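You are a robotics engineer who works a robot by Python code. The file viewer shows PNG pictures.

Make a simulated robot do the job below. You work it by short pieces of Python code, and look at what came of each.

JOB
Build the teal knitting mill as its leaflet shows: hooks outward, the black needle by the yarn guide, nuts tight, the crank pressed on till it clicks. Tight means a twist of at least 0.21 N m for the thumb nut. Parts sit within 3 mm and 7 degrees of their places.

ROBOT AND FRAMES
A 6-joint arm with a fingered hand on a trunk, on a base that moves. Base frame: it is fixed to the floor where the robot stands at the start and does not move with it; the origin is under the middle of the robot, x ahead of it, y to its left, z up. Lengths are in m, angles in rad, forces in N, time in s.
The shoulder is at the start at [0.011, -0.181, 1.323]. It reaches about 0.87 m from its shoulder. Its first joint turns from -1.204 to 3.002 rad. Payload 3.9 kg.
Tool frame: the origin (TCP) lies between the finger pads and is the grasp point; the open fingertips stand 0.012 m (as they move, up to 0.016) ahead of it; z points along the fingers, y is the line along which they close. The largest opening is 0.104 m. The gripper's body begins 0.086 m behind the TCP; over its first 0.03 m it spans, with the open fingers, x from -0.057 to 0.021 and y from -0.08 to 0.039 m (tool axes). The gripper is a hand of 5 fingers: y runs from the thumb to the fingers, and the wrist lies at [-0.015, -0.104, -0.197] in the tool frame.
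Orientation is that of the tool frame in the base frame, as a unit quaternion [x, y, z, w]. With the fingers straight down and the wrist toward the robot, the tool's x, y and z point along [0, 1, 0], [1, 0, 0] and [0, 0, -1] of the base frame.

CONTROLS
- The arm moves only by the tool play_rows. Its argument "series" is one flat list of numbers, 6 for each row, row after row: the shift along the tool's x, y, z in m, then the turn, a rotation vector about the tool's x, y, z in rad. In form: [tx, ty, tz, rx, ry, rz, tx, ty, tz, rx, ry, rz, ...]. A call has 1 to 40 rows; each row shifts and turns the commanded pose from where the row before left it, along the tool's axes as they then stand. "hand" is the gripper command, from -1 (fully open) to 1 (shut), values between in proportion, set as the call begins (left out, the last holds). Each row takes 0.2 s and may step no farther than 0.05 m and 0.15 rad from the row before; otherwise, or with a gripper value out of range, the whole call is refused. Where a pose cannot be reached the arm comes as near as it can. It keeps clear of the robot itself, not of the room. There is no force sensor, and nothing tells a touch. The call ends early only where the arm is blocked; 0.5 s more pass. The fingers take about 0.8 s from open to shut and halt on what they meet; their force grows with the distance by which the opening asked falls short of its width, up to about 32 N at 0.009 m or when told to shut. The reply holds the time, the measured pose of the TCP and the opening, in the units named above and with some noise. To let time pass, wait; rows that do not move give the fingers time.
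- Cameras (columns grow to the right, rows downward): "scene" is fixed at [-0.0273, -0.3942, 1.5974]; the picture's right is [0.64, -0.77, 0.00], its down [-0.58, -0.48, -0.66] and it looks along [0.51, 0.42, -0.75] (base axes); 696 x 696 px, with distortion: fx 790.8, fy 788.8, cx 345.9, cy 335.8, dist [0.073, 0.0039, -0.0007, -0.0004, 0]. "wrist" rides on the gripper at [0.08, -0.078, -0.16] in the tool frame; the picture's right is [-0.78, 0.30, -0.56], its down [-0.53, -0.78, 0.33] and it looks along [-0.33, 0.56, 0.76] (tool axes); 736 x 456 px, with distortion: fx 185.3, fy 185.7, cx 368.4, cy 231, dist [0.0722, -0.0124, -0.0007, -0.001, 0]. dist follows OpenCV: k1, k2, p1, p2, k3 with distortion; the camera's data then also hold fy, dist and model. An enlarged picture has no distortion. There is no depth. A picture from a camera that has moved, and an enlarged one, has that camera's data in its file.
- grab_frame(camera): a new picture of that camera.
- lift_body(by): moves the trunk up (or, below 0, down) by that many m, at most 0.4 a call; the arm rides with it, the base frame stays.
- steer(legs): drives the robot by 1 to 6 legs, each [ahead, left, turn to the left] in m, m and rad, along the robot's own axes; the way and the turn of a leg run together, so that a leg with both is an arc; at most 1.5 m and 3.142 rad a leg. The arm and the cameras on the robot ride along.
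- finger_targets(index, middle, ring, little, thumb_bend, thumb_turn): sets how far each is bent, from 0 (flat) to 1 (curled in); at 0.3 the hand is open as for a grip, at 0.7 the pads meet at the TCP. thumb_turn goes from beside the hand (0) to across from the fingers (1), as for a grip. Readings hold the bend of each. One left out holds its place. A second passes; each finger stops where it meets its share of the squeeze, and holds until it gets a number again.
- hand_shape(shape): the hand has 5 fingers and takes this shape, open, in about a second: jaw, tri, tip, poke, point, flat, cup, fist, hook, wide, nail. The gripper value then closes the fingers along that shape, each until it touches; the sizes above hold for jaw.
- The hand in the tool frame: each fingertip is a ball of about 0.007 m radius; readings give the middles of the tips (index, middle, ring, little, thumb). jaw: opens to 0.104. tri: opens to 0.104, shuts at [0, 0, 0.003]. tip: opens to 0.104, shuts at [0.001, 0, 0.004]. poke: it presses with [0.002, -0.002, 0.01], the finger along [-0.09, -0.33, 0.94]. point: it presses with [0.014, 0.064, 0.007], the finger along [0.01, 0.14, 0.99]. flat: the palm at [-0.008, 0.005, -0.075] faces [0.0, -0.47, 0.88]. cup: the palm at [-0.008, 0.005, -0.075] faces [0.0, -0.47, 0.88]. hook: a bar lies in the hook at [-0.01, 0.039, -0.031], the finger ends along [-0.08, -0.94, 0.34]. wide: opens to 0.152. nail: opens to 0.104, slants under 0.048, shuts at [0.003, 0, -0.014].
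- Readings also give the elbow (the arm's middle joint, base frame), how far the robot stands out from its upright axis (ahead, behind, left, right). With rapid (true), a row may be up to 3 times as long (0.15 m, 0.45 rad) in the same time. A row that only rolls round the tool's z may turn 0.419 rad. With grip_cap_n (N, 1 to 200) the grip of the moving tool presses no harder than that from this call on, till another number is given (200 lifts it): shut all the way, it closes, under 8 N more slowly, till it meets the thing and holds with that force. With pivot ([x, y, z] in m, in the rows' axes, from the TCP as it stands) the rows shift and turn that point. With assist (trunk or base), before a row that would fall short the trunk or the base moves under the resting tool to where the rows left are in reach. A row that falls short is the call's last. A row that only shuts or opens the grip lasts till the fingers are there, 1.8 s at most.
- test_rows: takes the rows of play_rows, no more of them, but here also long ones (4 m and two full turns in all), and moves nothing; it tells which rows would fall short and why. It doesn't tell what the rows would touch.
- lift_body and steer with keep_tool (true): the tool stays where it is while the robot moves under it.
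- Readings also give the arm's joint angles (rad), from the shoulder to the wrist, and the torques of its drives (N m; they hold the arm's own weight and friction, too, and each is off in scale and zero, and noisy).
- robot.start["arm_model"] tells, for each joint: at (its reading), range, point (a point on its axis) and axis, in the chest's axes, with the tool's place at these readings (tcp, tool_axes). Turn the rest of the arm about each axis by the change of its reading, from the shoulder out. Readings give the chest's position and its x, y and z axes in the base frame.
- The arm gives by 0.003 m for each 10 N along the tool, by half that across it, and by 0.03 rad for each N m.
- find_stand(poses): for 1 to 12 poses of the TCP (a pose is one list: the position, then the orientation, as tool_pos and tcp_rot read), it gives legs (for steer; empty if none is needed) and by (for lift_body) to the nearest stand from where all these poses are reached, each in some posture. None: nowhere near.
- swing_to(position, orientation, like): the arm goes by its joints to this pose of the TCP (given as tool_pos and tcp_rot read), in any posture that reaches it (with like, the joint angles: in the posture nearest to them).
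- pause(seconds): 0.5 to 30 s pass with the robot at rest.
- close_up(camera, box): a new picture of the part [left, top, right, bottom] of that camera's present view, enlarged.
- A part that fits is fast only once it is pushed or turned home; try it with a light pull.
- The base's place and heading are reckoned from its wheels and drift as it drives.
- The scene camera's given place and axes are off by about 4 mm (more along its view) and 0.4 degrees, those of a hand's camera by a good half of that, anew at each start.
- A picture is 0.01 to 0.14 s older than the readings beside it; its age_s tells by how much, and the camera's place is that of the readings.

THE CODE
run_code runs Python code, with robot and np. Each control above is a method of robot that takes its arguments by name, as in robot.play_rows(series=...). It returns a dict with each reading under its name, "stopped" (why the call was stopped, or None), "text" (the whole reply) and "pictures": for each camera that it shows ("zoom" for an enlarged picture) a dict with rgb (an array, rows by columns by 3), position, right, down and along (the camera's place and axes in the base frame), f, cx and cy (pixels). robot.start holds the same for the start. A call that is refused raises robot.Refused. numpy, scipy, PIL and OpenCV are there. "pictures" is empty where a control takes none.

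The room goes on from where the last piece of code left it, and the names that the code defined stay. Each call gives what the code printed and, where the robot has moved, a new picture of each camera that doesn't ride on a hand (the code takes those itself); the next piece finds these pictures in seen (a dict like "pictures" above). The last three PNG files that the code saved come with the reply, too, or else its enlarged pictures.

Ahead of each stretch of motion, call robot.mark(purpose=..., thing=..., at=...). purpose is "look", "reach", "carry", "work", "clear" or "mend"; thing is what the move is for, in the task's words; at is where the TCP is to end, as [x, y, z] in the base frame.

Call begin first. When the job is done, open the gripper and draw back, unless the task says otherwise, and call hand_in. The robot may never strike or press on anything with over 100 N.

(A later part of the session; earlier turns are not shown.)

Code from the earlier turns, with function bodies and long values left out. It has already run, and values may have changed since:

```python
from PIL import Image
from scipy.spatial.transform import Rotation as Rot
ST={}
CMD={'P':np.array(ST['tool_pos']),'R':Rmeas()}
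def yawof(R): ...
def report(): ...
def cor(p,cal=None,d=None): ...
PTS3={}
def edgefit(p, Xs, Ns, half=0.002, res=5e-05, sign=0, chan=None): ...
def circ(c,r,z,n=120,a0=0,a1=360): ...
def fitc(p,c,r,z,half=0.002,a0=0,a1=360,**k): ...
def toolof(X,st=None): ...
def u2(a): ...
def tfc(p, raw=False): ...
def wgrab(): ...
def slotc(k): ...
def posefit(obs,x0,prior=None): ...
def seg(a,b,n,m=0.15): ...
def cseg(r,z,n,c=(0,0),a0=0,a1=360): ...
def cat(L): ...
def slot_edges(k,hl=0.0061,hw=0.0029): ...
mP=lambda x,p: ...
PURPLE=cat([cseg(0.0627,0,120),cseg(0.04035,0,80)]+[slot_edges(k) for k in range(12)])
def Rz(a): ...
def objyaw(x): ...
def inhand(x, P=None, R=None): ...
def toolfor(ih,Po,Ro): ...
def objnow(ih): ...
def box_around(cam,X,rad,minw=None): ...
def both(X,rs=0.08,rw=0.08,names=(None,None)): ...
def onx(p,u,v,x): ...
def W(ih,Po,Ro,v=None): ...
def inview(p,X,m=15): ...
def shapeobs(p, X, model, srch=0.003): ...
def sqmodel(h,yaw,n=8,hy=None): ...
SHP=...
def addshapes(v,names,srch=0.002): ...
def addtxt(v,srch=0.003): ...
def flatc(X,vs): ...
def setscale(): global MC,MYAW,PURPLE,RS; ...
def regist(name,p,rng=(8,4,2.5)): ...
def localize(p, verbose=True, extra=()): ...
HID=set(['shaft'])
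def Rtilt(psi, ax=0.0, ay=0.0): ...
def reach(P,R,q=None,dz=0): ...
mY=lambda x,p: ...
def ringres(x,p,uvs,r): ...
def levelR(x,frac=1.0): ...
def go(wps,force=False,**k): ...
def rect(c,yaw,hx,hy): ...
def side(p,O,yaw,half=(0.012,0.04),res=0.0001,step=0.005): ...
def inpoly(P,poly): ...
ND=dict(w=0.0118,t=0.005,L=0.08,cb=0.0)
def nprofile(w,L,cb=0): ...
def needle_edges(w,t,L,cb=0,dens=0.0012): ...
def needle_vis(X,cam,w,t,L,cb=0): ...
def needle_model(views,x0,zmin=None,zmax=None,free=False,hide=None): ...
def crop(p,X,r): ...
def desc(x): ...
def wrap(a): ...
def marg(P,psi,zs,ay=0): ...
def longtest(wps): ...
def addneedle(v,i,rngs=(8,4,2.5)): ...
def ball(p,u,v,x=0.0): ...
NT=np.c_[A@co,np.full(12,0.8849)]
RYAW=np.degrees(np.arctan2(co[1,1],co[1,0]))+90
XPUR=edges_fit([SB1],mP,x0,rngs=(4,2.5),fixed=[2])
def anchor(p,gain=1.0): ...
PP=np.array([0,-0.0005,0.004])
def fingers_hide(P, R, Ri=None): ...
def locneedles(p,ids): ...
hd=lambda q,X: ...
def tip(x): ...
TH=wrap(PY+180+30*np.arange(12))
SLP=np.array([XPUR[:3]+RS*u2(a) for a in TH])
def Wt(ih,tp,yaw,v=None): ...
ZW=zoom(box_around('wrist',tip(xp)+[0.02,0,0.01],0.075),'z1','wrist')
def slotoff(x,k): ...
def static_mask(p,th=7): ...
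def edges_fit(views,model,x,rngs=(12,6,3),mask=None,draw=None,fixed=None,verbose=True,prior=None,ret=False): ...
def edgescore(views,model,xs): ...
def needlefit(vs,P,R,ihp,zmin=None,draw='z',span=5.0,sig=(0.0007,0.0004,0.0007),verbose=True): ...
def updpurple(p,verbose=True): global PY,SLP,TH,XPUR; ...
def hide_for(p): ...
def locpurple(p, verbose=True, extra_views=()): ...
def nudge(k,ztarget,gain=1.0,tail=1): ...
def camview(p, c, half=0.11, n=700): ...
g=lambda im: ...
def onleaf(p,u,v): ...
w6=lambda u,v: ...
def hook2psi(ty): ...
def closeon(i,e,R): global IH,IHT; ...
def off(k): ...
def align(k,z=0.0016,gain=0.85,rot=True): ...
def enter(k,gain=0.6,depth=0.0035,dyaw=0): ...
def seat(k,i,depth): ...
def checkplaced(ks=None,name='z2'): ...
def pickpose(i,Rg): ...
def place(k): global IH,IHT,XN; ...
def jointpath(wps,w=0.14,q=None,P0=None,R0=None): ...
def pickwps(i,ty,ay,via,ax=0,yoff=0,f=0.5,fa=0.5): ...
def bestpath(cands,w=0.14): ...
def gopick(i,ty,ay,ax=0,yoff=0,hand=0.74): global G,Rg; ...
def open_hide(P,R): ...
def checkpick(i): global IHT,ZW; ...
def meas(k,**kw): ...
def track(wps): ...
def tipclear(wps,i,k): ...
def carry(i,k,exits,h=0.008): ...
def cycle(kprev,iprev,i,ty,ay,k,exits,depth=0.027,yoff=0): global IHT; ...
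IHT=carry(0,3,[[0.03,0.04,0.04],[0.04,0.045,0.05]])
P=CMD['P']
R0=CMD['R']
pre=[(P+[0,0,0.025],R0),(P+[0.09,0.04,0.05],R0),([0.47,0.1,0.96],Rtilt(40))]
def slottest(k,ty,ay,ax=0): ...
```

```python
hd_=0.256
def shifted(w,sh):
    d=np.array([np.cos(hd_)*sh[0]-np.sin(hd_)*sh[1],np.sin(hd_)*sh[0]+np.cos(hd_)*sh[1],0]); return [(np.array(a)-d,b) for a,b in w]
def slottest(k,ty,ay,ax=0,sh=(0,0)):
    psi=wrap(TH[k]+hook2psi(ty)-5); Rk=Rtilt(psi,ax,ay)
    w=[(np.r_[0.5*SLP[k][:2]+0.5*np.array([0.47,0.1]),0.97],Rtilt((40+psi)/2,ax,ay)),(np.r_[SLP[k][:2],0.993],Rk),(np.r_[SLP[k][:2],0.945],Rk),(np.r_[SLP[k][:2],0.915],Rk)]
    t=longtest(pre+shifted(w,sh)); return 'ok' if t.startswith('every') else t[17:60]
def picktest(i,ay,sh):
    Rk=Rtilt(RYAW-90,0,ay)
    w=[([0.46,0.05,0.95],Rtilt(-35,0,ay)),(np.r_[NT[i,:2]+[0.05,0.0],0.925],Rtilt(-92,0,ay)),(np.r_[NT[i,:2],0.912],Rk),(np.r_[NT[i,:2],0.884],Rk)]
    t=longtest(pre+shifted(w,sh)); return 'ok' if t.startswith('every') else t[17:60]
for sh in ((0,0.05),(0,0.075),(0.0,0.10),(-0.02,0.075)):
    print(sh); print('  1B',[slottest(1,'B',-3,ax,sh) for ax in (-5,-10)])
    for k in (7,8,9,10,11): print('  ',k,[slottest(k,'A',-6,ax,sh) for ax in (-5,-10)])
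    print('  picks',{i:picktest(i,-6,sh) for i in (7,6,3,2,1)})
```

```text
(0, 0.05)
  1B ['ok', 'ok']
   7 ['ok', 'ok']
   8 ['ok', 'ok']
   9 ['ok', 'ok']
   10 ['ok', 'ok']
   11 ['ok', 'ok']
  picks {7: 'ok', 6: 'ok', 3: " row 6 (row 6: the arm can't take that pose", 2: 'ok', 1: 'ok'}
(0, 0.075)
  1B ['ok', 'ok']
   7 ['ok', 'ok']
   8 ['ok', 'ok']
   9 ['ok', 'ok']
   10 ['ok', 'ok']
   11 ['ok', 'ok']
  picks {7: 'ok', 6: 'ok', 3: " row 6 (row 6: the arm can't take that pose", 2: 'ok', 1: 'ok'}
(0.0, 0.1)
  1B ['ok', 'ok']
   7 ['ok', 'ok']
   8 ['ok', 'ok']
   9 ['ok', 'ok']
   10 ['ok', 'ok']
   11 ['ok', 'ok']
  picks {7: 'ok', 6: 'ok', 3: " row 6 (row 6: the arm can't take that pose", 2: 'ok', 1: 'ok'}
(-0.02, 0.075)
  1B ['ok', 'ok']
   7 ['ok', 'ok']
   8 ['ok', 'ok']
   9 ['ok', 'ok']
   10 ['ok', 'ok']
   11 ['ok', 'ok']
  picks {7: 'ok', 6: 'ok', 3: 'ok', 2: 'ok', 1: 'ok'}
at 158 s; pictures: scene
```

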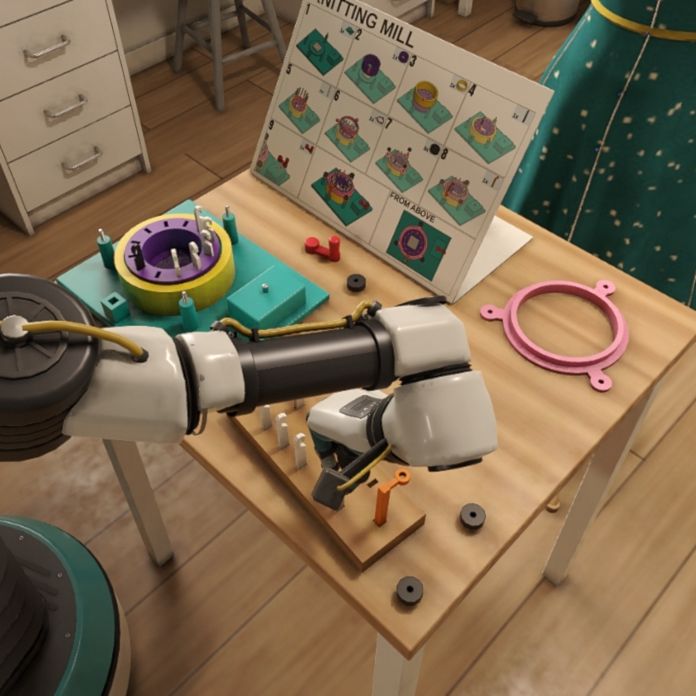

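```python
ODO={'th':0.0,'t':np.zeros(3)}
def odo(p):
    Rm=Rz(ODO['th']); p=dict(p); p['position']=Rm@np.array(p['position'],float)+ODO['t']
    for k in ('right','down','along'): p[k]=Rm@np.array(p[k],float)
    return p
def zoom(b,name=None,cam='scene'):
    p=robot.close_up(camera=cam,box=[int(x) for x in b])['pictures']['zoom']
    if name: Image.fromarray(p['rgb']).save(name+'.png')
    return odo(p) if cam=='wrist' else p
RAW={}
def upd(r):
    if r is not None: RAW.update({k:v for k,v in r.items() if k not in('pictures','text')})
    ST.update(RAW); Rm=Rz(ODO['th'])
    ST['tool_pos']=(Rm@RAW['tool_pos']+ODO['t']).round(4).tolist(); ST['tcp_rot']=Rot.from_matrix(Rm@Rot.from_quat(RAW['tcp_rot']).as_matrix()).as_quat().tolist()
    ST['chest position']=(Rm@RAW['chest position']+ODO['t']).round(4).tolist(); ST['chest axes']=(np.array(RAW['chest axes'])@Rm.T).tolist()
    x,y,h=RAW['robot x, y, heading']; b=Rm@[x,y,0]+ODO['t']; ST['robot x, y, heading']=[b[0],b[1],h+np.radians(ODO['th'])]
    return r
RAW.update(ST)
def wgrab():
    p=odo(robot.grab_frame(camera='wrist')['pictures']['wrist']); p['st']=dict(ST); P,R=tfc(p)
    print('cam-tool',P,'minus cmd mm',((P-CMD['P'])*1e3).round(1),'deg',np.degrees(Rot.from_matrix(R@CMD['R'].T).as_rotvec()).round(2)); return p
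def drive(legs,**k):
    a=wgrab(); P0,R0=tfc(a); dP=R0.T@(CMD['P']-P0); dR=R0.T@CMD['R']
    r=upd(robot.steer(legs=legs,**k)); print('stopped',r['stopped'],'base',np.round(ST['robot x, y, heading'],4))
    b=odo(robot.grab_frame(camera='wrist')['pictures']['wrist']); P1,R1=tfc(b); CMD['P']=P1+R1@dP; CMD['R']=R1@dR; report(); return r
def reodo(p):
    # fold a registered wrist view's correction into the odometry
    d=p['d']; th=np.degrees(d[5]); C=np.array(p['position']); Rm=Rz(th); t=C+np.r_[d[:2],0]-Rm@C
    ODO['t']=Rm@ODO['t']+t; ODO['th']+=th; CMD['P']=Rm@CMD['P']+t; CMD['R']=Rm@CMD['R']; upd(None); print('odometry fix',ODO)
def locbig(p,span=0.008,model=None):
    p.pop('d',None); h=fingers_hide(*tfc(p)); R0=Rot.from_rotvec(XPUR[3:6]).as_matrix()
    if model is None:
        X,T=PURPLE; model=cat([(XPUR[:3]+X@R0.T,T@R0.T)]+[(PTS3[n]+SHP[n][0],SHP[n][1]) for n in ('stud1','stud2','stud3','sock') if n not in HID])
    X,T=model; v=~h(cor(p),X); X,T=X[v],T[v]; C=cor(p)['position']; M=(X-C,T); m=lambda x,q:M
    g=np.arange(-span,span+1e-5,0.0005); xs=np.array([np.r_[C+[a,b,0],0,0,0] for a in g for b in g]); 
    _L=ND['L']; ND['L']=10; x1=xs[edgescore([p],m,xs).argmax()]; ND['L']=_L
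    pr=lambda x:np.r_[(x[:2]-C[:2])/0.01,(x[2]-C[2])/0.0007,x[3:5]/0.0015,x[5]/0.01]
    x,fr=edges_fit([p],m,x1,rngs=(7,4,2.5,2),prior=pr,verbose=False,ret=True)
    Rw=Rot.from_rotvec(x[3:6]); p['d']=np.r_[Rw.inv().apply(C-x[:3]),-x[3:6]]; print('locbig',(p['d']*1e3).round(1),'inliers %.2f'%fr[0]); return p
robot.mark(purpose='carry',thing='white needle',at=(SLP[1]+[0,0,0.053]).tolist())
P=CMD['P']; tp=np.r_[NT[5,:2],0.8069]
c=[[(P+[0,0,0.008],None,0.008),(P+[0,0,0.025],None,0.018),Wt(IHT,tp+[0.08,0.035,0.045],RYAW+a,0.03),Wt(IHT,[x,0.05,0.9],RYAW+b,0.045)] for a in (0,-5) for x in (0.44,0.47) for b in (-35,-50)]
c=[w for w in c if tipclear(w,5,1)]
go(bestpath(c),w=0.14)
drive([[-0.012,0.065,0]])
S=SLP[1]; y1=TH[1]; y0=objyaw(objnow(IHT)); print(y0,y1)
c=[[Wt(IHT,[x,0.175,0.905],y0+(y1-y0)*f,0.045),Wt(IHT,np.r_[S[:2]+u2(a)[:2]*0.025,0.916],y1+(y0-y1)*0.05,0.04),Wt(IHT,np.r_[S[:2],0.905],y1,0.02),Wt(IHT,S+[0,0,0.018],y1,0.015),Wt(IHT,S+[0,0,0.014],y1,0.005)] for x in (0.41,0.44) for f in (0.4,0.6) for a in (-60,-100)]
c=[w for w in c if tipclear(w,5,1)]
go(bestpath(c),w=0.14,tail=1)
Zw=zoom(box_around('wrist',XPUR[:3],0.11),None,'wrist'); locbig(Zw); reodo(Zw)
IHT=meas(1,span=6.0,sig=(0.001,0.0006,0.001))
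```

```text
t 161.7 pos [0.4696, 0.0489, 0.9795] dP mm [ 0.4 -1.1  0.8] dR deg [ 0.   -0.25  0.46] yaw 39.7 w 0.0001 stop None chest z 1.3217
cam-tool [0.4699 0.0509 0.9794] minus cmd mm [0.7 0.9 0.7] deg [ 0.06 -0.23  0.31]
stopped None base [-0.1162  0.4826  0.255 ]
t 163.4 pos [0.4396, 0.1072, 0.9806] dP mm [-0.4 -0.8  2.1] dR deg [ 0.12 -0.28  0.36] yaw 39.5 w 0.0001 stop None chest z 1.3223
-46.585804636586936 -153.15012771181046
t 168.4 pos [0.3853, 0.2524, 0.9584] dP mm [-1.1 -0.7  0.4] dR deg [ 0.11 -0.24  0.61] yaw -66.9 w 0.0001 stop None chest z 1.3221
locbig [-1.5  2.  -1.1  0.2 -0.4  1.4] inliers 0.79
odometry fix {'th': np.float64(0.08182413527507496), 't': array([-0.001 ,  0.0014,  0.    ])}
loc [-0.1 -0.1 -1.1 -0.  -0.7  0.5] inliers 0.73
pos [0.3856 0.2546 0.9567] yaw -152.48 tilt(x,y) [ 3.07 -1.14] [] ['148/171 med 0.26', '123/163 med 0.26']
tip off (radial,tang,z) mm [ 2.42 -5.59 13.5 ]  lean (radial,tang) deg [-2.22  2.4 ]  yaw err 0.65 | top in hand [ 0.1 -0.7  0.5] | tool-cmd [ 0.7 -1.1 -0.8]
at 168 s; pictures: scene, z0.png, z1.png
```

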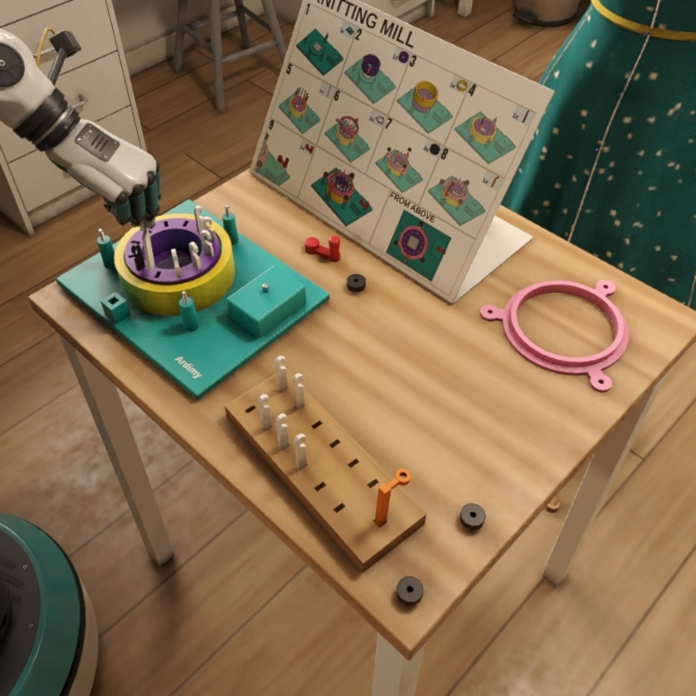

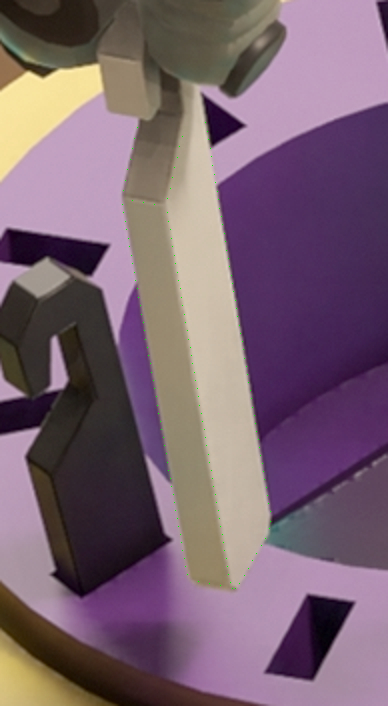

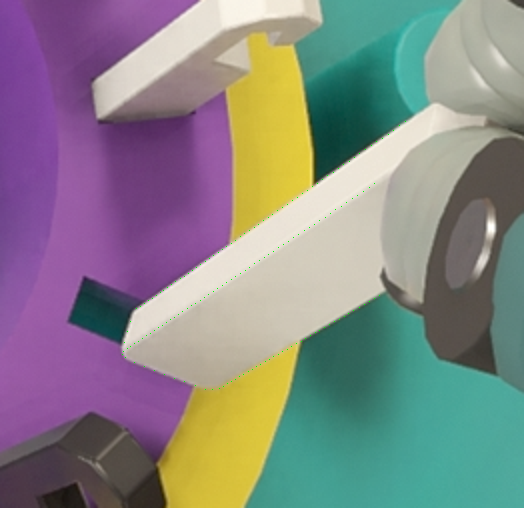

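```python
SELF=np.radians([4.5,0.3,-4.5])
print(place(1))
```

```text
t 169.7 pos [0.3841, 0.2514, 0.948] dP mm [-0.7 -1.9  1.8] dR deg [-0.07 -0.38  0.45] yaw -67.5 w 0.0001 stop None chest z 1.3221
loc [ 0.1 -0.4 -1.1 -1.  -1.6  1.6] inliers 0.71
pos [0.3866 0.2528 0.9456] yaw -152.69 tilt(x,y) [-0.    0.59] [] ['150/171 med 0.26', '119/162 med 0.24']
tip off (radial,tang,z) mm [-0.26  0.53  2.28]  lean (radial,tang) deg [-0.26 -0.53]  yaw err 0.45 | top in hand [ 0.2 -0.7  0.2] | tool-cmd [ 1.9 -1.2 -0.4]
t 171.2 pos [0.3835, 0.2512, 0.9423] dP mm [-1.  -2.3  1.9] dR deg [-0.07 -0.38  0.45] yaw -67.5 w 0.0001 stop None chest z 1.3221
loc [-0.7  0.6 -0.7  0.9 -0.2  0.9] inliers 0.72
pos [0.3851 0.2528 0.9405] yaw -152.71 tilt(x,y) [-0.47  0.37] [] ['136/148 med 0.28', '113/141 med 0.24']
tip off (radial,tang,z) mm [ 0.47 -0.16 -2.8 ]  lean (radial,tang) deg [ 0.25 -0.54]  yaw err 0.43 | top in hand [ 0.2 -0.9  0.1] | tool-cmd [ 0.6 -1.6  0.2]
True
at 171 s; pictures: scene, z0.png, z1.png
```

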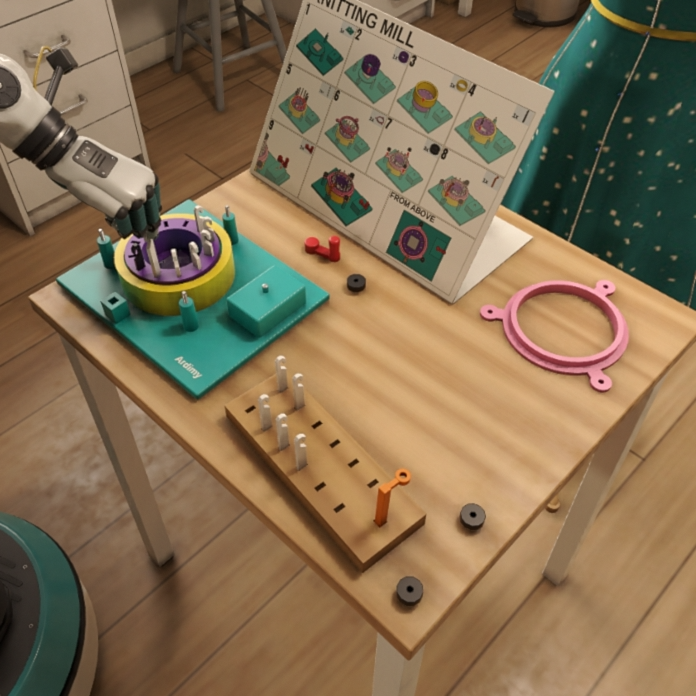

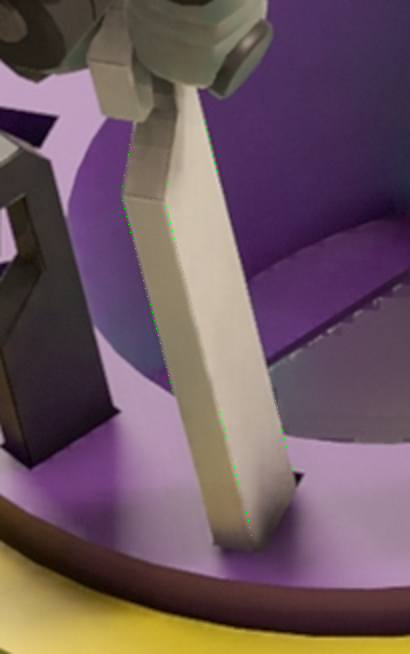

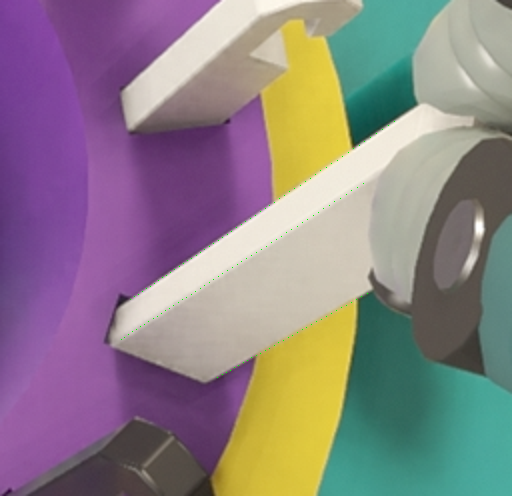

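```python
def carry(i,k,exits,h=0.008):
    robot.mark(purpose='carry',thing='white needle',at=(SLP[k]+[0,0,0.053]).tolist())
    P=CMD['P']; y0=RYAW; dy=wrap(TH[k]-y0); psi0=yawof(CMD['R'])
    if psi0+dy>135: dy-=360
    if psi0+dy<-135: dy+=360
    tp=np.r_[NT[i,:2],0.8069]; S=SLP[k]; cands=[]; rng=np.random.default_rng(0); tries=0
    while len(cands)<36 and tries<3000:
        tries+=1; ex=np.array(exits[rng.integers(len(exits))],float); e1=tp+ex; zc=0.919
        m1=np.array([rng.uniform(0.37,0.48),rng.uniform(max(e1[1]+0.05,0.09),0.17),rng.uniform(0.905,0.92)])
        a=np.degrees(np.arctan2(*(m1-S)[1::-1]))+rng.uniform(-15,15); m2=np.r_[(S+u2(a)*rng.uniform(0.03,0.08))[:2],zc]
        f0=rng.choice([0.05,0.12,0.2]); f=rng.uniform(0.35,0.7); f2=rng.uniform(0.8,0.95)
        wps=[(P+[0,0,0.008],None,0.008),(P+[0,0,0.025],None,0.018),Wt(IHT,e1,y0+dy*f0,0.03),Wt(IHT,m1,y0+dy*f,0.045),Wt(IHT,m2,y0+dy*f2,0.045),Wt(IHT,np.r_[S[:2],zc-0.005],y0+dy,0.033),Wt(IHT,S+[0,0,h+0.004],y0+dy,0.019),Wt(IHT,S+[0,0,h],y0+dy,0.005)]
        if tipclear(wps,i,k): cands.append(wps)
    wps=bestpath(cands); print('tip way',[ (w[0]+w[1]@(IHT[0]+IHT[1]@[0,0,-0.078])).round(3).tolist() for w in wps[2:6]])
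    go(wps,w=0.14,tail=1)
    return meas(k,span=6.0,sig=(0.001,0.0006,0.001))
def pickpose(i,Rg): return NT[i]+[0.0003,0.0003,-0.0045]-0.001*u2(RYAW)-Rg@PP
cycle(1,5,7,'A',-6,7,[[0.035,0.005,0.045],[0.045,0.015,0.055]])
```

```text
t 172.6 pos [0.384, 0.2509, 0.9167] dP mm [-1.3 -2.3  0.5] dR deg [-0.07 -0.38  0.45] yaw -67.5 w 0.0001 stop None chest z 1.3221
t 174.3 pos [0.3841, 0.2507, 0.9183] dP mm [-1.2 -2.5  1.9] dR deg [-0.07 -0.38  0.45] yaw -67.5 w 0.0151 stop None chest z 1.3221
t 177.0 pos [0.3675, -0.0115, 0.8858] dP mm [ 1.4 -0.4  1.4] dR deg [ 0.43 -0.38  0.5 ] yaw -100.9 w 0.0151 stop None chest z 1.3219
needle vs map [-1.5  0.3] pinch error in tool (mm) [-5.   1.4  0.4] tool-cmd [3.3 0.4 1.5] [0.0006, 0.0147, 0.0034] [0.0001, -0.0147, 0.0033]
proud (mm, fit) {0: (44.5, 0.44), 6: (46.8, 0.28), 5: (70.4, 0.35), 4: (70.1, 0.27), 3: (1414.5, 0.0), 2: (37.1, 0.61), 1: (69.7, 0.23)} cyl [0.4327 0.2759] -3.19
Traceback (most recent call last):
  File "code113", line 19, in <module>
    cycle(1,5,7,'A',-6,7,[[0.035,0.005,0.045],[0.045,0.015,0.055]])
    ~~~~~^^^^^^^^^^^^^^^^^^^^^^^^^^^^^^^^^^^^^^^^^^^^^^^^^^^^^^^^^^
  File "code105", line 36, in cycle
    if np.abs(e).max()>0.0035: raise Exception('pinch far off')
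                               ^^^^^^^^^^^^^^^^^^^^^^^^^^^^^^^^
Exception: pinch far off
at 177 s; pictures: scene, z0.png, z2.png
```

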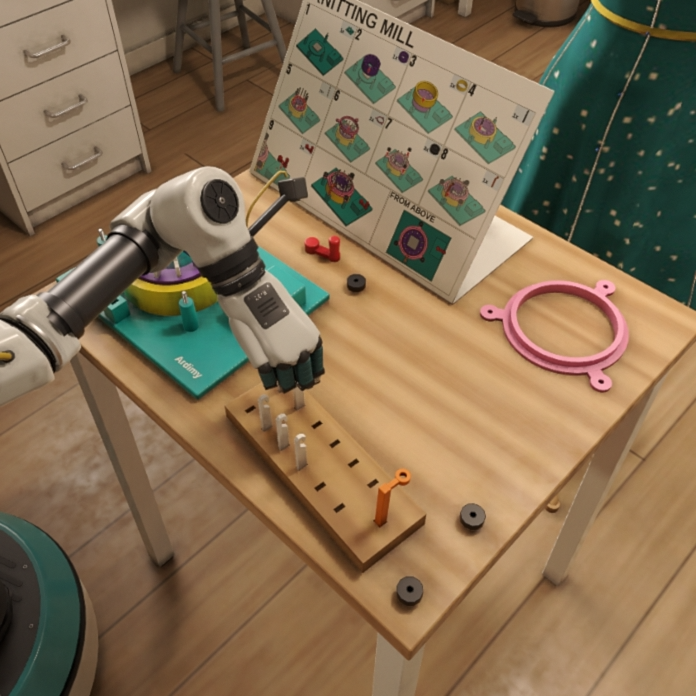

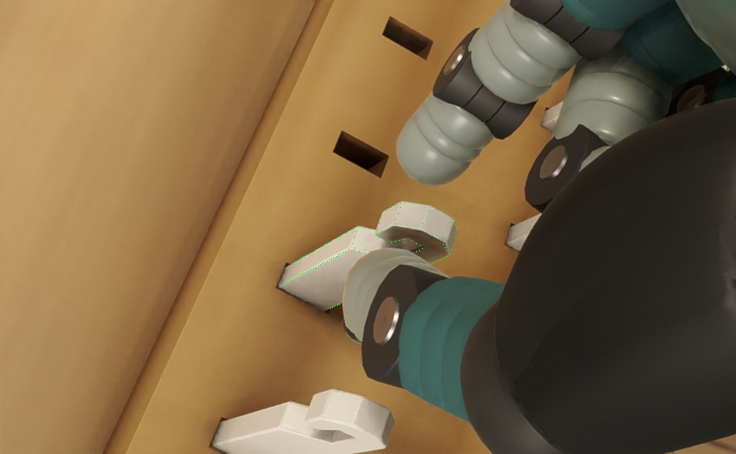

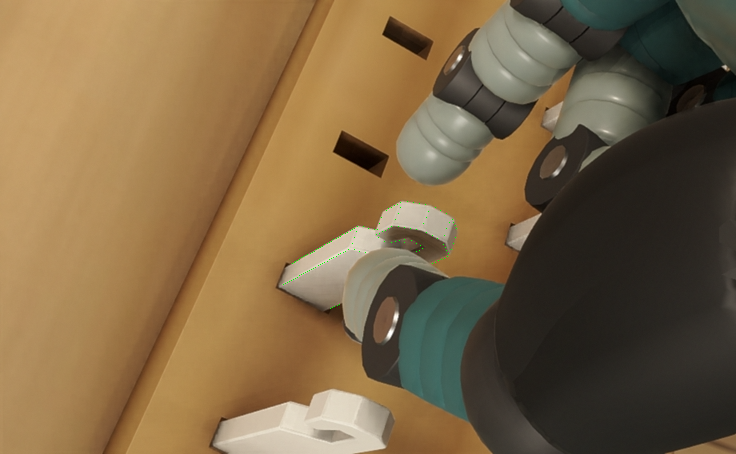

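```python
e,R=checkpick(7)
P1,R1=tfc(ZW); CMD['P']=P1.copy(); CMD['R']=Rz(-0.1)@R1
go([(CMD['P']+R@e*0.85,None,0.003)],tail=1)
e,R=checkpick(7)
```

```text
needle vs map [-1.5  0.3] pinch error in tool (mm) [-5.   1.4  0.4] tool-cmd [3.3 0.4 1.5] [0.0006, 0.0147, 0.0034] [0.0001, -0.0147, 0.0033]
t 177.7 pos [0.364, -0.013, 0.8825] dP mm [-1.  -2.  -2.5] dR deg [ 0.11 -0.06  0.14] yaw -100.9 w 0.0151 stop None chest z 1.3218
needle vs map [-1.2 -0.7] pinch error in tool (mm) [ 0.3 -1.5 -2.5] tool-cmd [-0.9 -2.5 -2.7] [0.0006, 0.0147, 0.0034] [0.0001, -0.0147, 0.0033]
at 178 s; pictures: scene, z0.png
```

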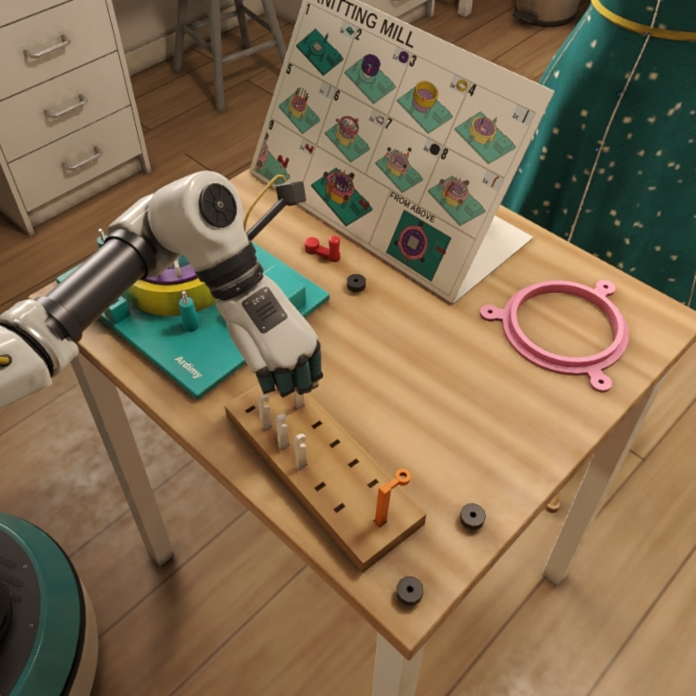

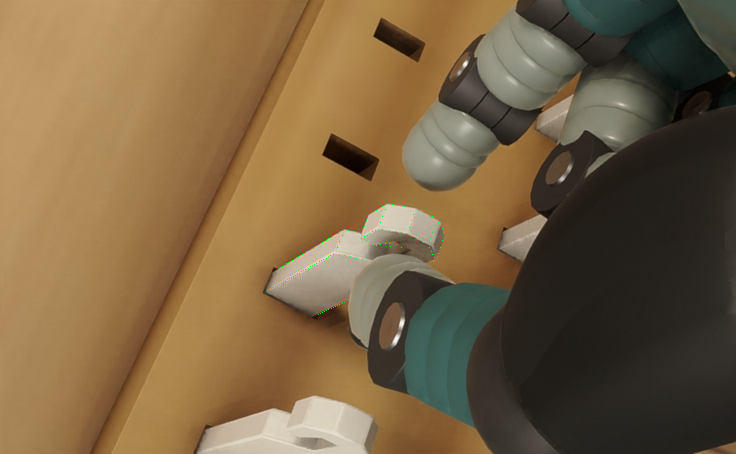

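```python
def cycle(kprev,iprev,i,ty,ay,k,exits,depth=0.027,yoff=0):
    global IHT
    seat(kprev,iprev,depth)
    e,R=gopick(i,ty,ay,yoff=yoff); Image.open('z0.png').save('z2.png')
    if np.abs(e).max()>0.0042: raise Exception('pinch far off')
    closeon(i,e,R)
    IHT=carry(i,k,exits)
    ok=place(k); print('ENTERED',ok); return ok
closeon(7,e,R); CMD['P']=CMD['P']+[-0.0004,-0.0012,-0.0012]
IHT=carry(7,7,[[0.035,0.005,0.045],[0.045,0.015,0.055]])
print(place(7))
```

```text
t 178.8 pos [0.3633, -0.0125, 0.8847] dP mm [-1.7 -2.5 -2.1] dR deg [ 0.11 -0.06  0.14] yaw -100.9 w 0.0022 stop None chest z 1.3218
[0.0006, 0.0068, 0.004] [0.0, -0.0083, 0.003]
tip way [[0.412, 0.004, 0.862], [0.473, 0.155, 0.905], [0.484, 0.268, 0.919], [0.479, 0.299, 0.914]]
t 182.2 pos [0.4778, 0.2982, 0.9501] dP mm [ 0.4 -1.1 -0.4] dR deg [-0.05  0.04 -0.13] yaw -67.7 w 0.0012 stop None chest z 1.3216
loc [ 0.5 -0.3 -1.2 -0.4 -3.3  0.2] inliers 0.58
pos [0.4795 0.3008 0.9487] yaw 27.99 tilt(x,y) [ 1.37 -1.4 ] [] ['126/174 med 0.26', '121/157 med 0.20']
tip off (radial,tang,z) mm [0.2  3.61 5.45]  lean (radial,tang) deg [ 0.59 -1.87]  yaw err 1.13 | top in hand [1.  0.2 0.8] | tool-cmd [ 1.1  1.3 -1.1]
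t 183.0 pos [0.4749, 0.2987, 0.9462] dP mm [-1.8  0.3 -0.4] dR deg [-0.13  0.26  0.12] yaw -68.2 w 0.0012 stop None chest z 1.3216
loc [ 0.2  0.3 -0.5 -0.1 -1.7  1. ] inliers 0.59
pos [0.4787 0.3007 0.9446] yaw 28.28 tilt(x,y) [0.39 0.67] [] ['129/175 med 0.28', '117/159 med 0.25']
tip off (radial,tang,z) mm [-0.65  0.75  1.3 ]  lean (radial,tang) deg [0.65 0.42]  yaw err 1.37 | top in hand [ 1.5 -0.4 -0.2] | tool-cmd [ 0.8  1.3 -2.4]
t 184.2 pos [0.4762, 0.2965, 0.941] dP mm [-1.  -1.7 -0.8] dR deg [-0.11  0.15  0.13] yaw -68.2 w 0.0013 stop None chest z 1.3216
loc [-0.2  0.  -1.1 -0.  -1.4 -0. ] inliers 0.59
pos [0.4797 0.2993 0.9397] yaw 27.14 tilt(x,y) [0.57 0.45] [] ['106/147 med 0.26', '116/143 med 0.25']
tip off (radial,tang,z) mm [-0.46 -0.57 -3.55]  lean (radial,tang) deg [0.71 0.15]  yaw err 0.30 | top in hand [ 1.9 -0.4 -0.4] | tool-cmd [ 0.9 -0.  -2.7]
True
at 184 s; pictures: scene, z0.png, z1.png
```

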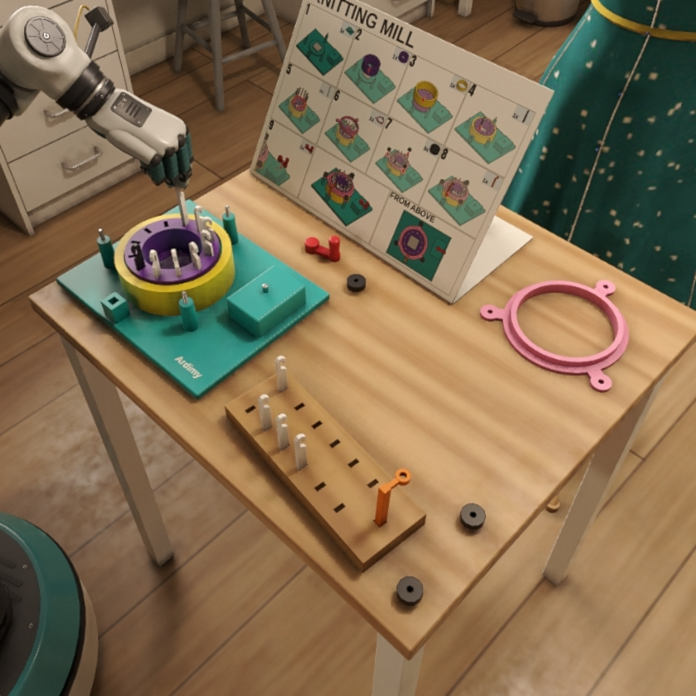

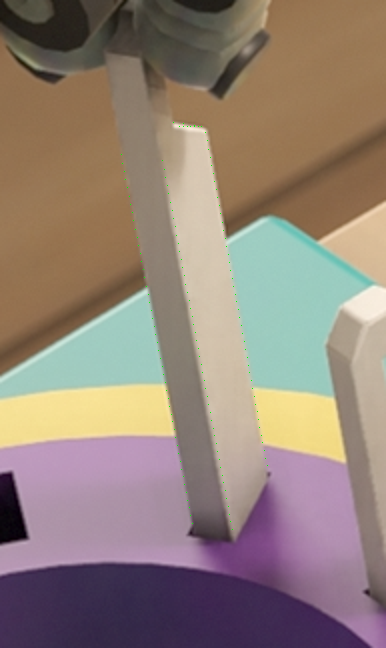

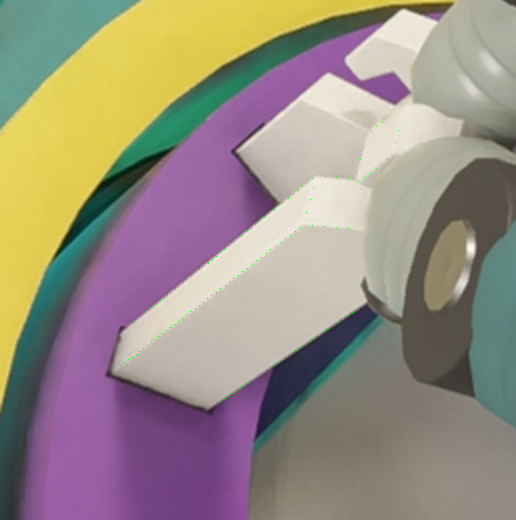

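```python
_seat=seat
def seat(k,i,depth):
    d=(tfc(ZW)[0]-CMD['P'])*0.5; _seat(k,i,depth); CMD['P']=CMD['P']+d
SELF=np.radians([3.5,0.3,-4.5])
cycle(7,7,6,'A',-8,8,[[0.03,0.01,0.05],[0.04,0.015,0.06]])
```

```text
t 185.7 pos [0.4765, 0.2979, 0.9166] dP mm [-0.3 -0.4 -1.8] dR deg [-0.03  0.29  0.24] yaw -68.0 w 0.0013 stop None chest z 1.3216
t 187.5 pos [0.4769, 0.298, 0.9166] dP mm [ 0.1 -0.3 -2. ] dR deg [-0.14  0.27  0.23] yaw -68.0 w 0.0168 stop None chest z 1.3216
t 190.7 pos [0.3711, 0.0223, 0.8865] dP mm [-1.6 -0.   2.1] dR deg [-0.13 -0.18 -0.12] yaw -101.6 w 0.0167 stop None chest z 1.3222
needle vs map [-0.7  1.3] pinch error in tool (mm) [-0.5 -0.2 -0. ] tool-cmd [-0.6  0.7  0.5] [0.0013, 0.0142, 0.0039] [0.0002, -0.0156, 0.0028]
t 192.6 pos [0.3714, 0.0225, 0.8862] dP mm [-1.3  0.2  1.8] dR deg [-0.13 -0.18 -0.12] yaw -101.6 w 0.0 stop None chest z 1.3223
[0.002, 0.005, 0.0042] [0.0001, -0.0086, 0.0029]
tip way [[0.404, 0.032, 0.857], [0.439, 0.167, 0.911], [0.454, 0.26, 0.919], [0.461, 0.319, 0.914]]
t 196.1 pos [0.4583, 0.3195, 0.9514] dP mm [-1.7  0.5  0.1] dR deg [-0.24  0.1  -0.16] yaw -38.3 w 0.0 stop None chest z 1.3215
loc [ 0.3 -1.  -1.2  0.1 -2.1 -1.5] inliers 0.51
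pos [0.4606 0.3207 0.9481] yaw 59.03 tilt(x,y) [ 2.73 -0.64] [] ['138/172 med 0.26', '125/152 med 0.26']
tip off (radial,tang,z) mm [-0.43  4.68  4.91]  lean (radial,tang) deg [ 0.95 -2.64]  yaw err 2.14 | top in hand [0.8 0.1 0.5] | tool-cmd [-0.   1.2 -2.8]
t 196.8 pos [0.457, 0.3182, 0.9483] dP mm [-2.6  0.1  0.3] dR deg [-0.11 -0.02  0.15] yaw -39.3 w 0.0 stop None chest z 1.3215
loc [ 0.4 -0.4 -1.   0.3 -1.7 -1.8] inliers 0.51
pos [0.4598 0.3202 0.9457] yaw 57.23 tilt(x,y) [ 0.1  -0.11] [] ['140/172 med 0.27', '112/153 med 0.28']
tip off (radial,tang,z) mm [-0.13  1.66  2.35]  lean (radial,tang) deg [-0.04 -0.14]  yaw err 0.32 | top in hand [0.7 0.2 1. ] | tool-cmd [-0.6  1.6 -1.5]
t 197.5 pos [0.458, 0.3177, 0.9468] dP mm [-2.6  0.2 -0.1] dR deg [-0.25  0.03  0.04] yaw -39.4 w 0.0 stop None chest z 1.3215
loc [ 1.3  0.4 -0.7  0.  -3.3 -0.4] inliers 0.51
pos [0.4608 0.3192 0.9437] yaw 57.47 tilt(x,y) [-0.07 -0.2 ] [] ['109/172 med 0.29', '109/153 med 0.26']
tip off (radial,tang,z) mm [-0.15  0.15  0.36]  lean (radial,tang) deg [-0.21 -0.06]  yaw err 0.59 | top in hand [0.6 0.2 1.2] | tool-cmd [-0.5  1.2 -2.2]
t 198.6 pos [0.4594, 0.3176, 0.9428] dP mm [-1.3  0.  -0.2] dR deg [-0.25  0.03  0.04] yaw -39.4 w 0.0 stop None chest z 1.3215
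loc [ 0.6 -0.3 -1.5  0.9 -2.  -1.1] inliers 0.50
pos [0.4616 0.3191 0.9409] yaw 57.37 tilt(x,y) [ 0.12 -0.41] [] ['103/147 med 0.26', '102/133 med 0.28']
tip off (radial,tang,z) mm [ 0.37 -0.17 -2.36]  lean (radial,tang) deg [-0.28 -0.32]  yaw err 0.53 | top in hand [0.5 0.1 1.4] | tool-cmd [ 0.3  1.1 -0.8]
ENTERED True
at 199 s; pictures: scene, z2.png, z0.png, z1.png
```

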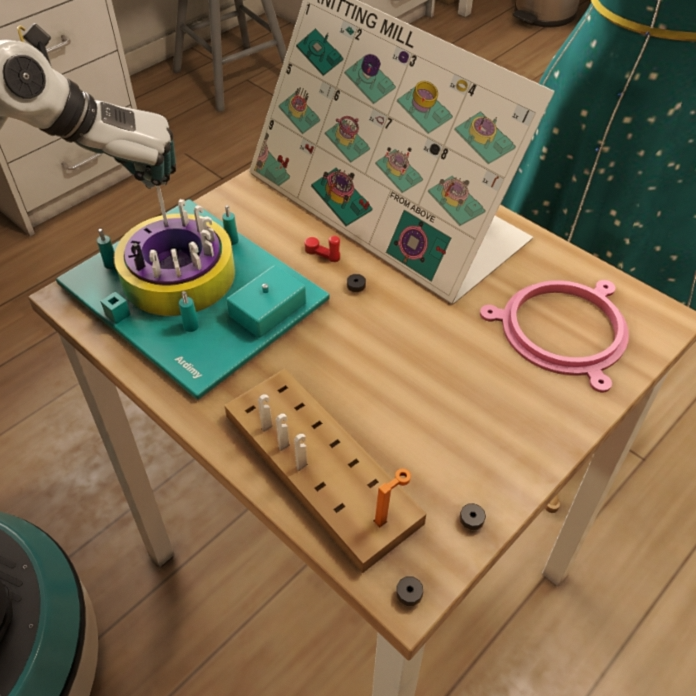

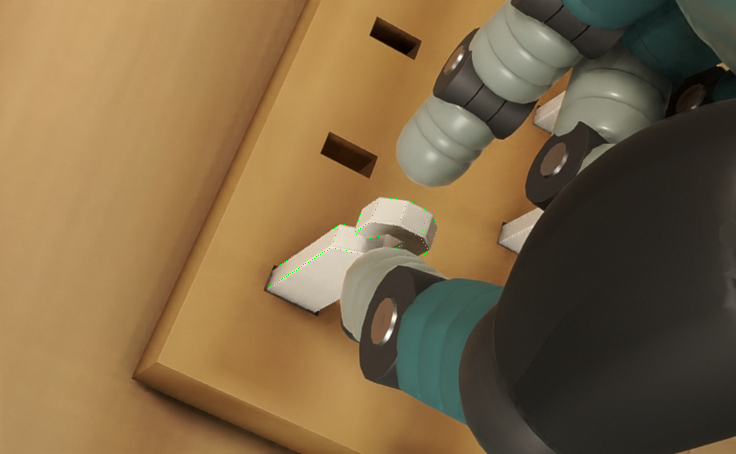

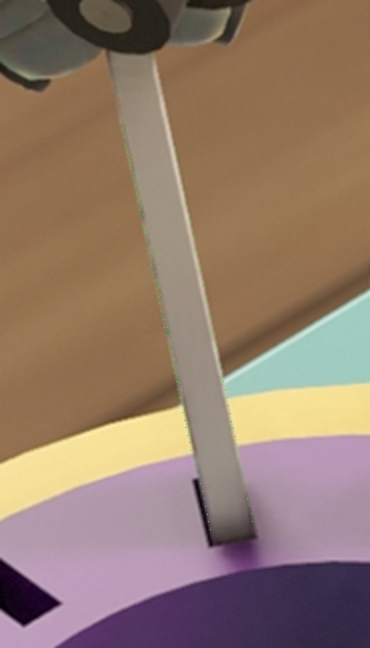

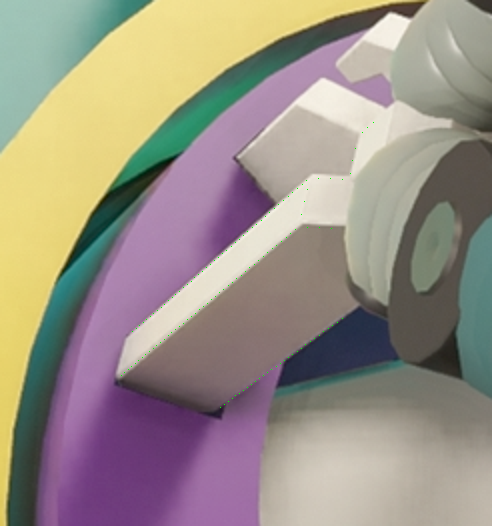

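```python
SELF=np.radians([5.5,0.3,-5])
cycle(8,6,3,'A',-3,9,[[0.05,0.0,0.04],[0.07,0.02,0.05]])
```

```text
t 200.0 pos [0.46, 0.3166, 0.9184] dP mm [-0.4 -1.2 -0. ] dR deg [-0.15  0.08  0.05] yaw -39.4 w 0.0 stop None chest z 1.3215
t 201.7 pos [0.4592, 0.3172, 0.9192] dP mm [-1.2 -0.6  0.6] dR deg [-0.09 -0.02 -0.05] yaw -39.5 w 0.0125 stop None chest z 1.3215
t 205.6 pos [0.3053, -0.0689, 0.8866] dP mm [-0.3 -0.5  2.2] dR deg [ 0.05 -0.23 -0.09] yaw -101.5 w 0.0125 stop None chest z 1.3226
needle vs map [-0.3 -0.1] pinch error in tool (mm) [-1.9 -0.2  0.4] tool-cmd [ 1.2 -1.   1. ] [0.001, 0.014, 0.0034] [0.0001, -0.0152, 0.0027]
t 206.7 pos [0.3033, -0.0694, 0.8859] dP mm [-1.  -1.2  1.6] dR deg [-0.06 -0.22 -0.1 ] yaw -101.5 w 0.0029 stop None chest z 1.3226
[0.0008, 0.0065, 0.0037] [0.0006, -0.0084, 0.0017]
tip way [[0.357, -0.068, 0.847], [0.44, 0.13, 0.907], [0.441, 0.282, 0.919], [0.436, 0.328, 0.914]]
t 210.7 pos [0.4349, 0.3275, 0.9519] dP mm [0.3 0.2 0.2] dR deg [-0.23 -0.07 -0.03] yaw -8.4 w 0.0009 stop None chest z 1.3221
loc [ 0.5 -1.1 -1.2 -0.3 -1.3  0.1] inliers 0.59
pos [0.4354 0.3286 0.9506] yaw 85.55 tilt(x,y) [-1.87  0.68] [] ['147/175 med 0.27', '133/166 med 0.24']
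tip off (radial,tang,z) mm [ 0.04 -2.54  7.34]  lean (radial,tang) deg [0.58 1.91]  yaw err -1.28 | top in hand [1.2 0.5 0.1] | tool-cmd [ 0.1  0.2 -1.1]
t 211.7 pos [0.4336, 0.3267, 0.9472] dP mm [-1.5  0.3  1.2] dR deg [-0.45 -0.05 -0.15] yaw -7.8 w 0.0009 stop None chest z 1.3221
loc [-0.4 -1.2 -1.  -0.9  0.8 -0.2] inliers 0.60
pos [0.4359 0.3284 0.9453] yaw 86.33 tilt(x,y) [0.18 0.29] [] ['136/175 med 0.29', '137/167 med 0.25']
tip off (radial,tang,z) mm [ 0.24 -0.23  2.03]  lean (radial,tang) deg [ 0.3  -0.16]  yaw err -0.48 | top in hand [1.4 0.4 0.1] | tool-cmd [ 0.3  0.7 -0.6]
t 213.1 pos [0.4337, 0.326, 0.9444] dP mm [-1.2 -0.3  4. ] dR deg [-0.45 -0.05 -0.15] yaw -7.8 w 0.0009 stop None chest z 1.3221
loc [ 1.3 -0.2 -0.8  0.9 -3.5 -1.1] inliers 0.59
pos [0.436  0.3274 0.9409] yaw 86.33 tilt(x,y) [0.15 0.13] [] ['118/150 med 0.26', '120/147 med 0.25']
tip off (radial,tang,z) mm [-0.59 -0.38 -2.4 ]  lean (radial,tang) deg [ 0.14 -0.14]  yaw err -0.49 | top in hand [1.3 0.4 0.1] | tool-cmd [ 0.5 -0.2  0.5]
ENTERED True
at 213 s; pictures: scene, z2.png, z0.png, z1.png
```

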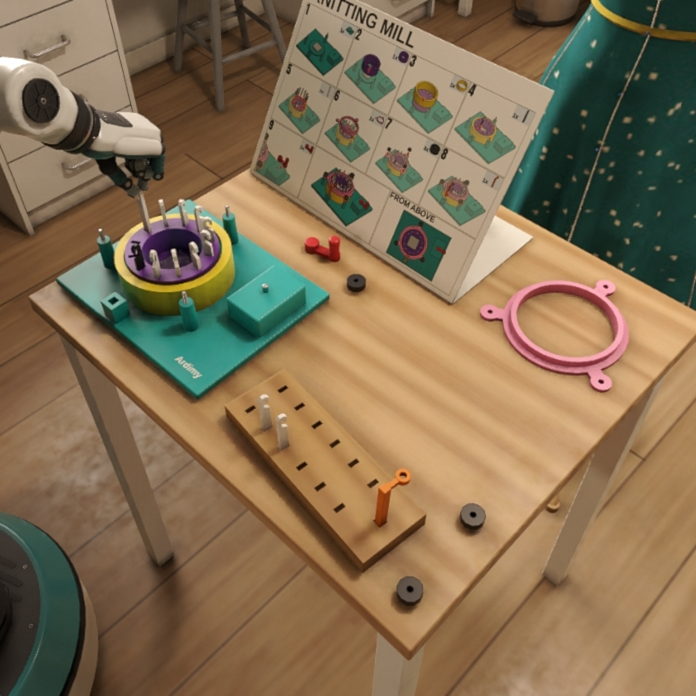

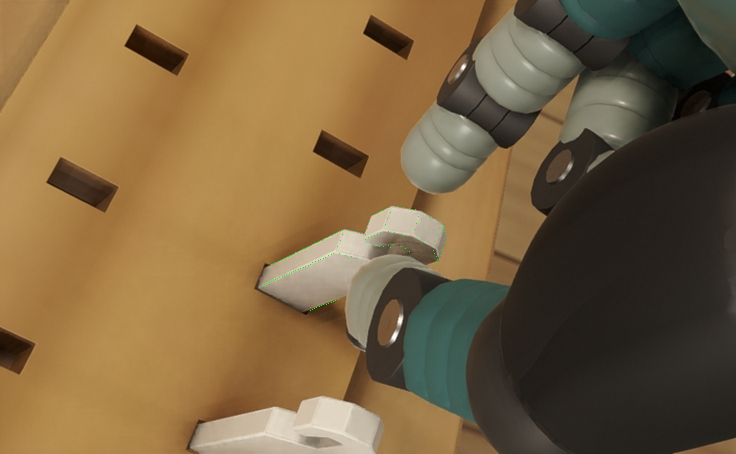

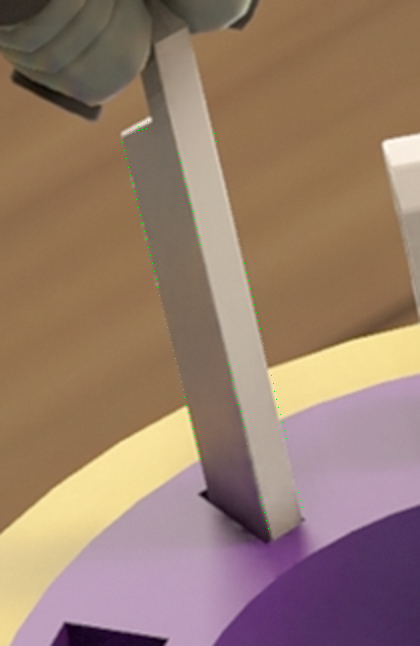

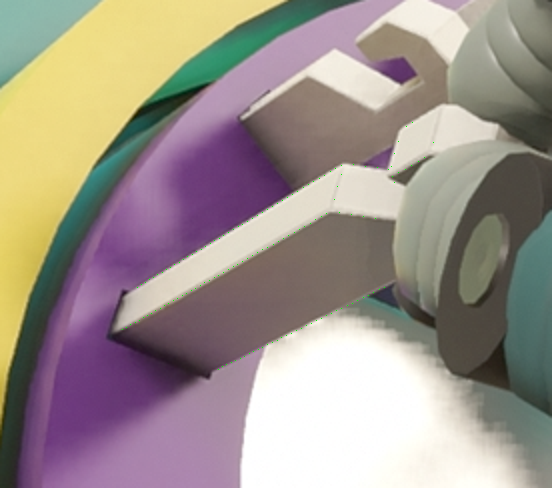

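```python
import inspect
cycle(9,3,2,'A',-6,10,[[0.05,0.0,0.04],[0.07,0.02,0.05]])
```

```text
t 214.5 pos [0.4348, 0.325, 0.9176] dP mm [ 0.2 -1.6  1.8] dR deg [-0.45 -0.05 -0.15] yaw -7.8 w 0.0009 stop None chest z 1.3221
t 216.1 pos [0.435, 0.3251, 0.918] dP mm [ 0.4 -1.5  2. ] dR deg [-0.45 -0.05 -0.15] yaw -7.8 w 0.0168 stop None chest z 1.3221
t 219.9 pos [0.31, -0.0365, 0.8861] dP mm [-2.1 -1.5  1.7] dR deg [-0.1  -0.09  0.13] yaw -101.3 w 0.0168 stop None chest z 1.3226
needle vs map [-2.1 -0.3] pinch error in tool (mm) [-1.4 -0.4  0.7] tool-cmd [-1.2 -1.2  1.4] [0.0008, 0.0138, 0.0039] [-0.0003, -0.0152, 0.0032]
t 221.0 pos [0.3087, -0.0352, 0.8863] dP mm [-2.5 -0.4  2. ] dR deg [-0.11 -0.21  0.13] yaw -101.3 w 0.0053 stop None chest z 1.3226
[0.0009, 0.0074, 0.003] [0.0002, -0.0082, 0.0036]
tip way [[0.363, -0.035, 0.847], [0.439, 0.167, 0.911], [0.422, 0.264, 0.919], [0.409, 0.322, 0.914]]
t 225.9 pos [0.4077, 0.3198, 0.9532] dP mm [-1.  -1.2  1.2] dR deg [-0.41 -0.01 -0.07] yaw 21.3 w 0.0047 stop None chest z 1.3223
loc [ 0.6 -0.1 -0.7  0.8 -0.8  0.1] inliers 0.54
pos [0.4081 0.3225 0.9519] yaw 115.56 tilt(x,y) [-0.63  0.68] [] ['139/160 med 0.46', '132/164 med 0.27']
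tip off (radial,tang,z) mm [-0.66  0.42  8.65]  lean (radial,tang) deg [0.89 0.26]  yaw err -1.30 | top in hand [ 1.7  1.1 -0.1] | tool-cmd [-1.  -0.5 -0.4]
t 227.0 pos [0.4073, 0.3191, 0.9453] dP mm [-2.4 -1.6  0.4] dR deg [-0.19  0.21 -0.11] yaw 22.0 w 0.0047 stop None chest z 1.3223
loc [ 0.2 -0.3 -0.6 -0.5 -0.6  0.4] inliers 0.50
pos [0.4092 0.3224 0.9451] yaw 116.17 tilt(x,y) [ 0.01 -0.19] [] ['137/160 med 0.27', '126/164 med 0.24']
tip off (radial,tang,z) mm [ 0.22 -0.16  1.85]  lean (radial,tang) deg [-0.17  0.08]  yaw err -0.67 | top in hand [1.6 1.1 0.2] | tool-cmd [-0.9 -0.3  0.2]
t 228.5 pos [0.4074, 0.3206, 0.9407] dP mm [-2.2  0.   1.1] dR deg [-0.16  0.05 -0.12] yaw 22.0 w 0.004 stop None chest z 1.3223
loc [ 0.3 -0.5 -0.4 -0.5 -0.6 -1.6] inliers 0.52
pos [0.4088 0.3233 0.9403] yaw 114.93 tilt(x,y) [-0.32  0.53] [] ['120/138 med 0.26', '112/143 med 0.27']
tip off (radial,tang,z) mm [ 0.16 -0.2  -2.96]  lean (radial,tang) deg [0.61 0.05]  yaw err -1.92 | top in hand [ 2.2  0.9 -0.3] | tool-cmd [-0.9  0.4  0.1]
ENTERED True
at 228 s; pictures: scene, z2.png, z0.png, z1.png
```

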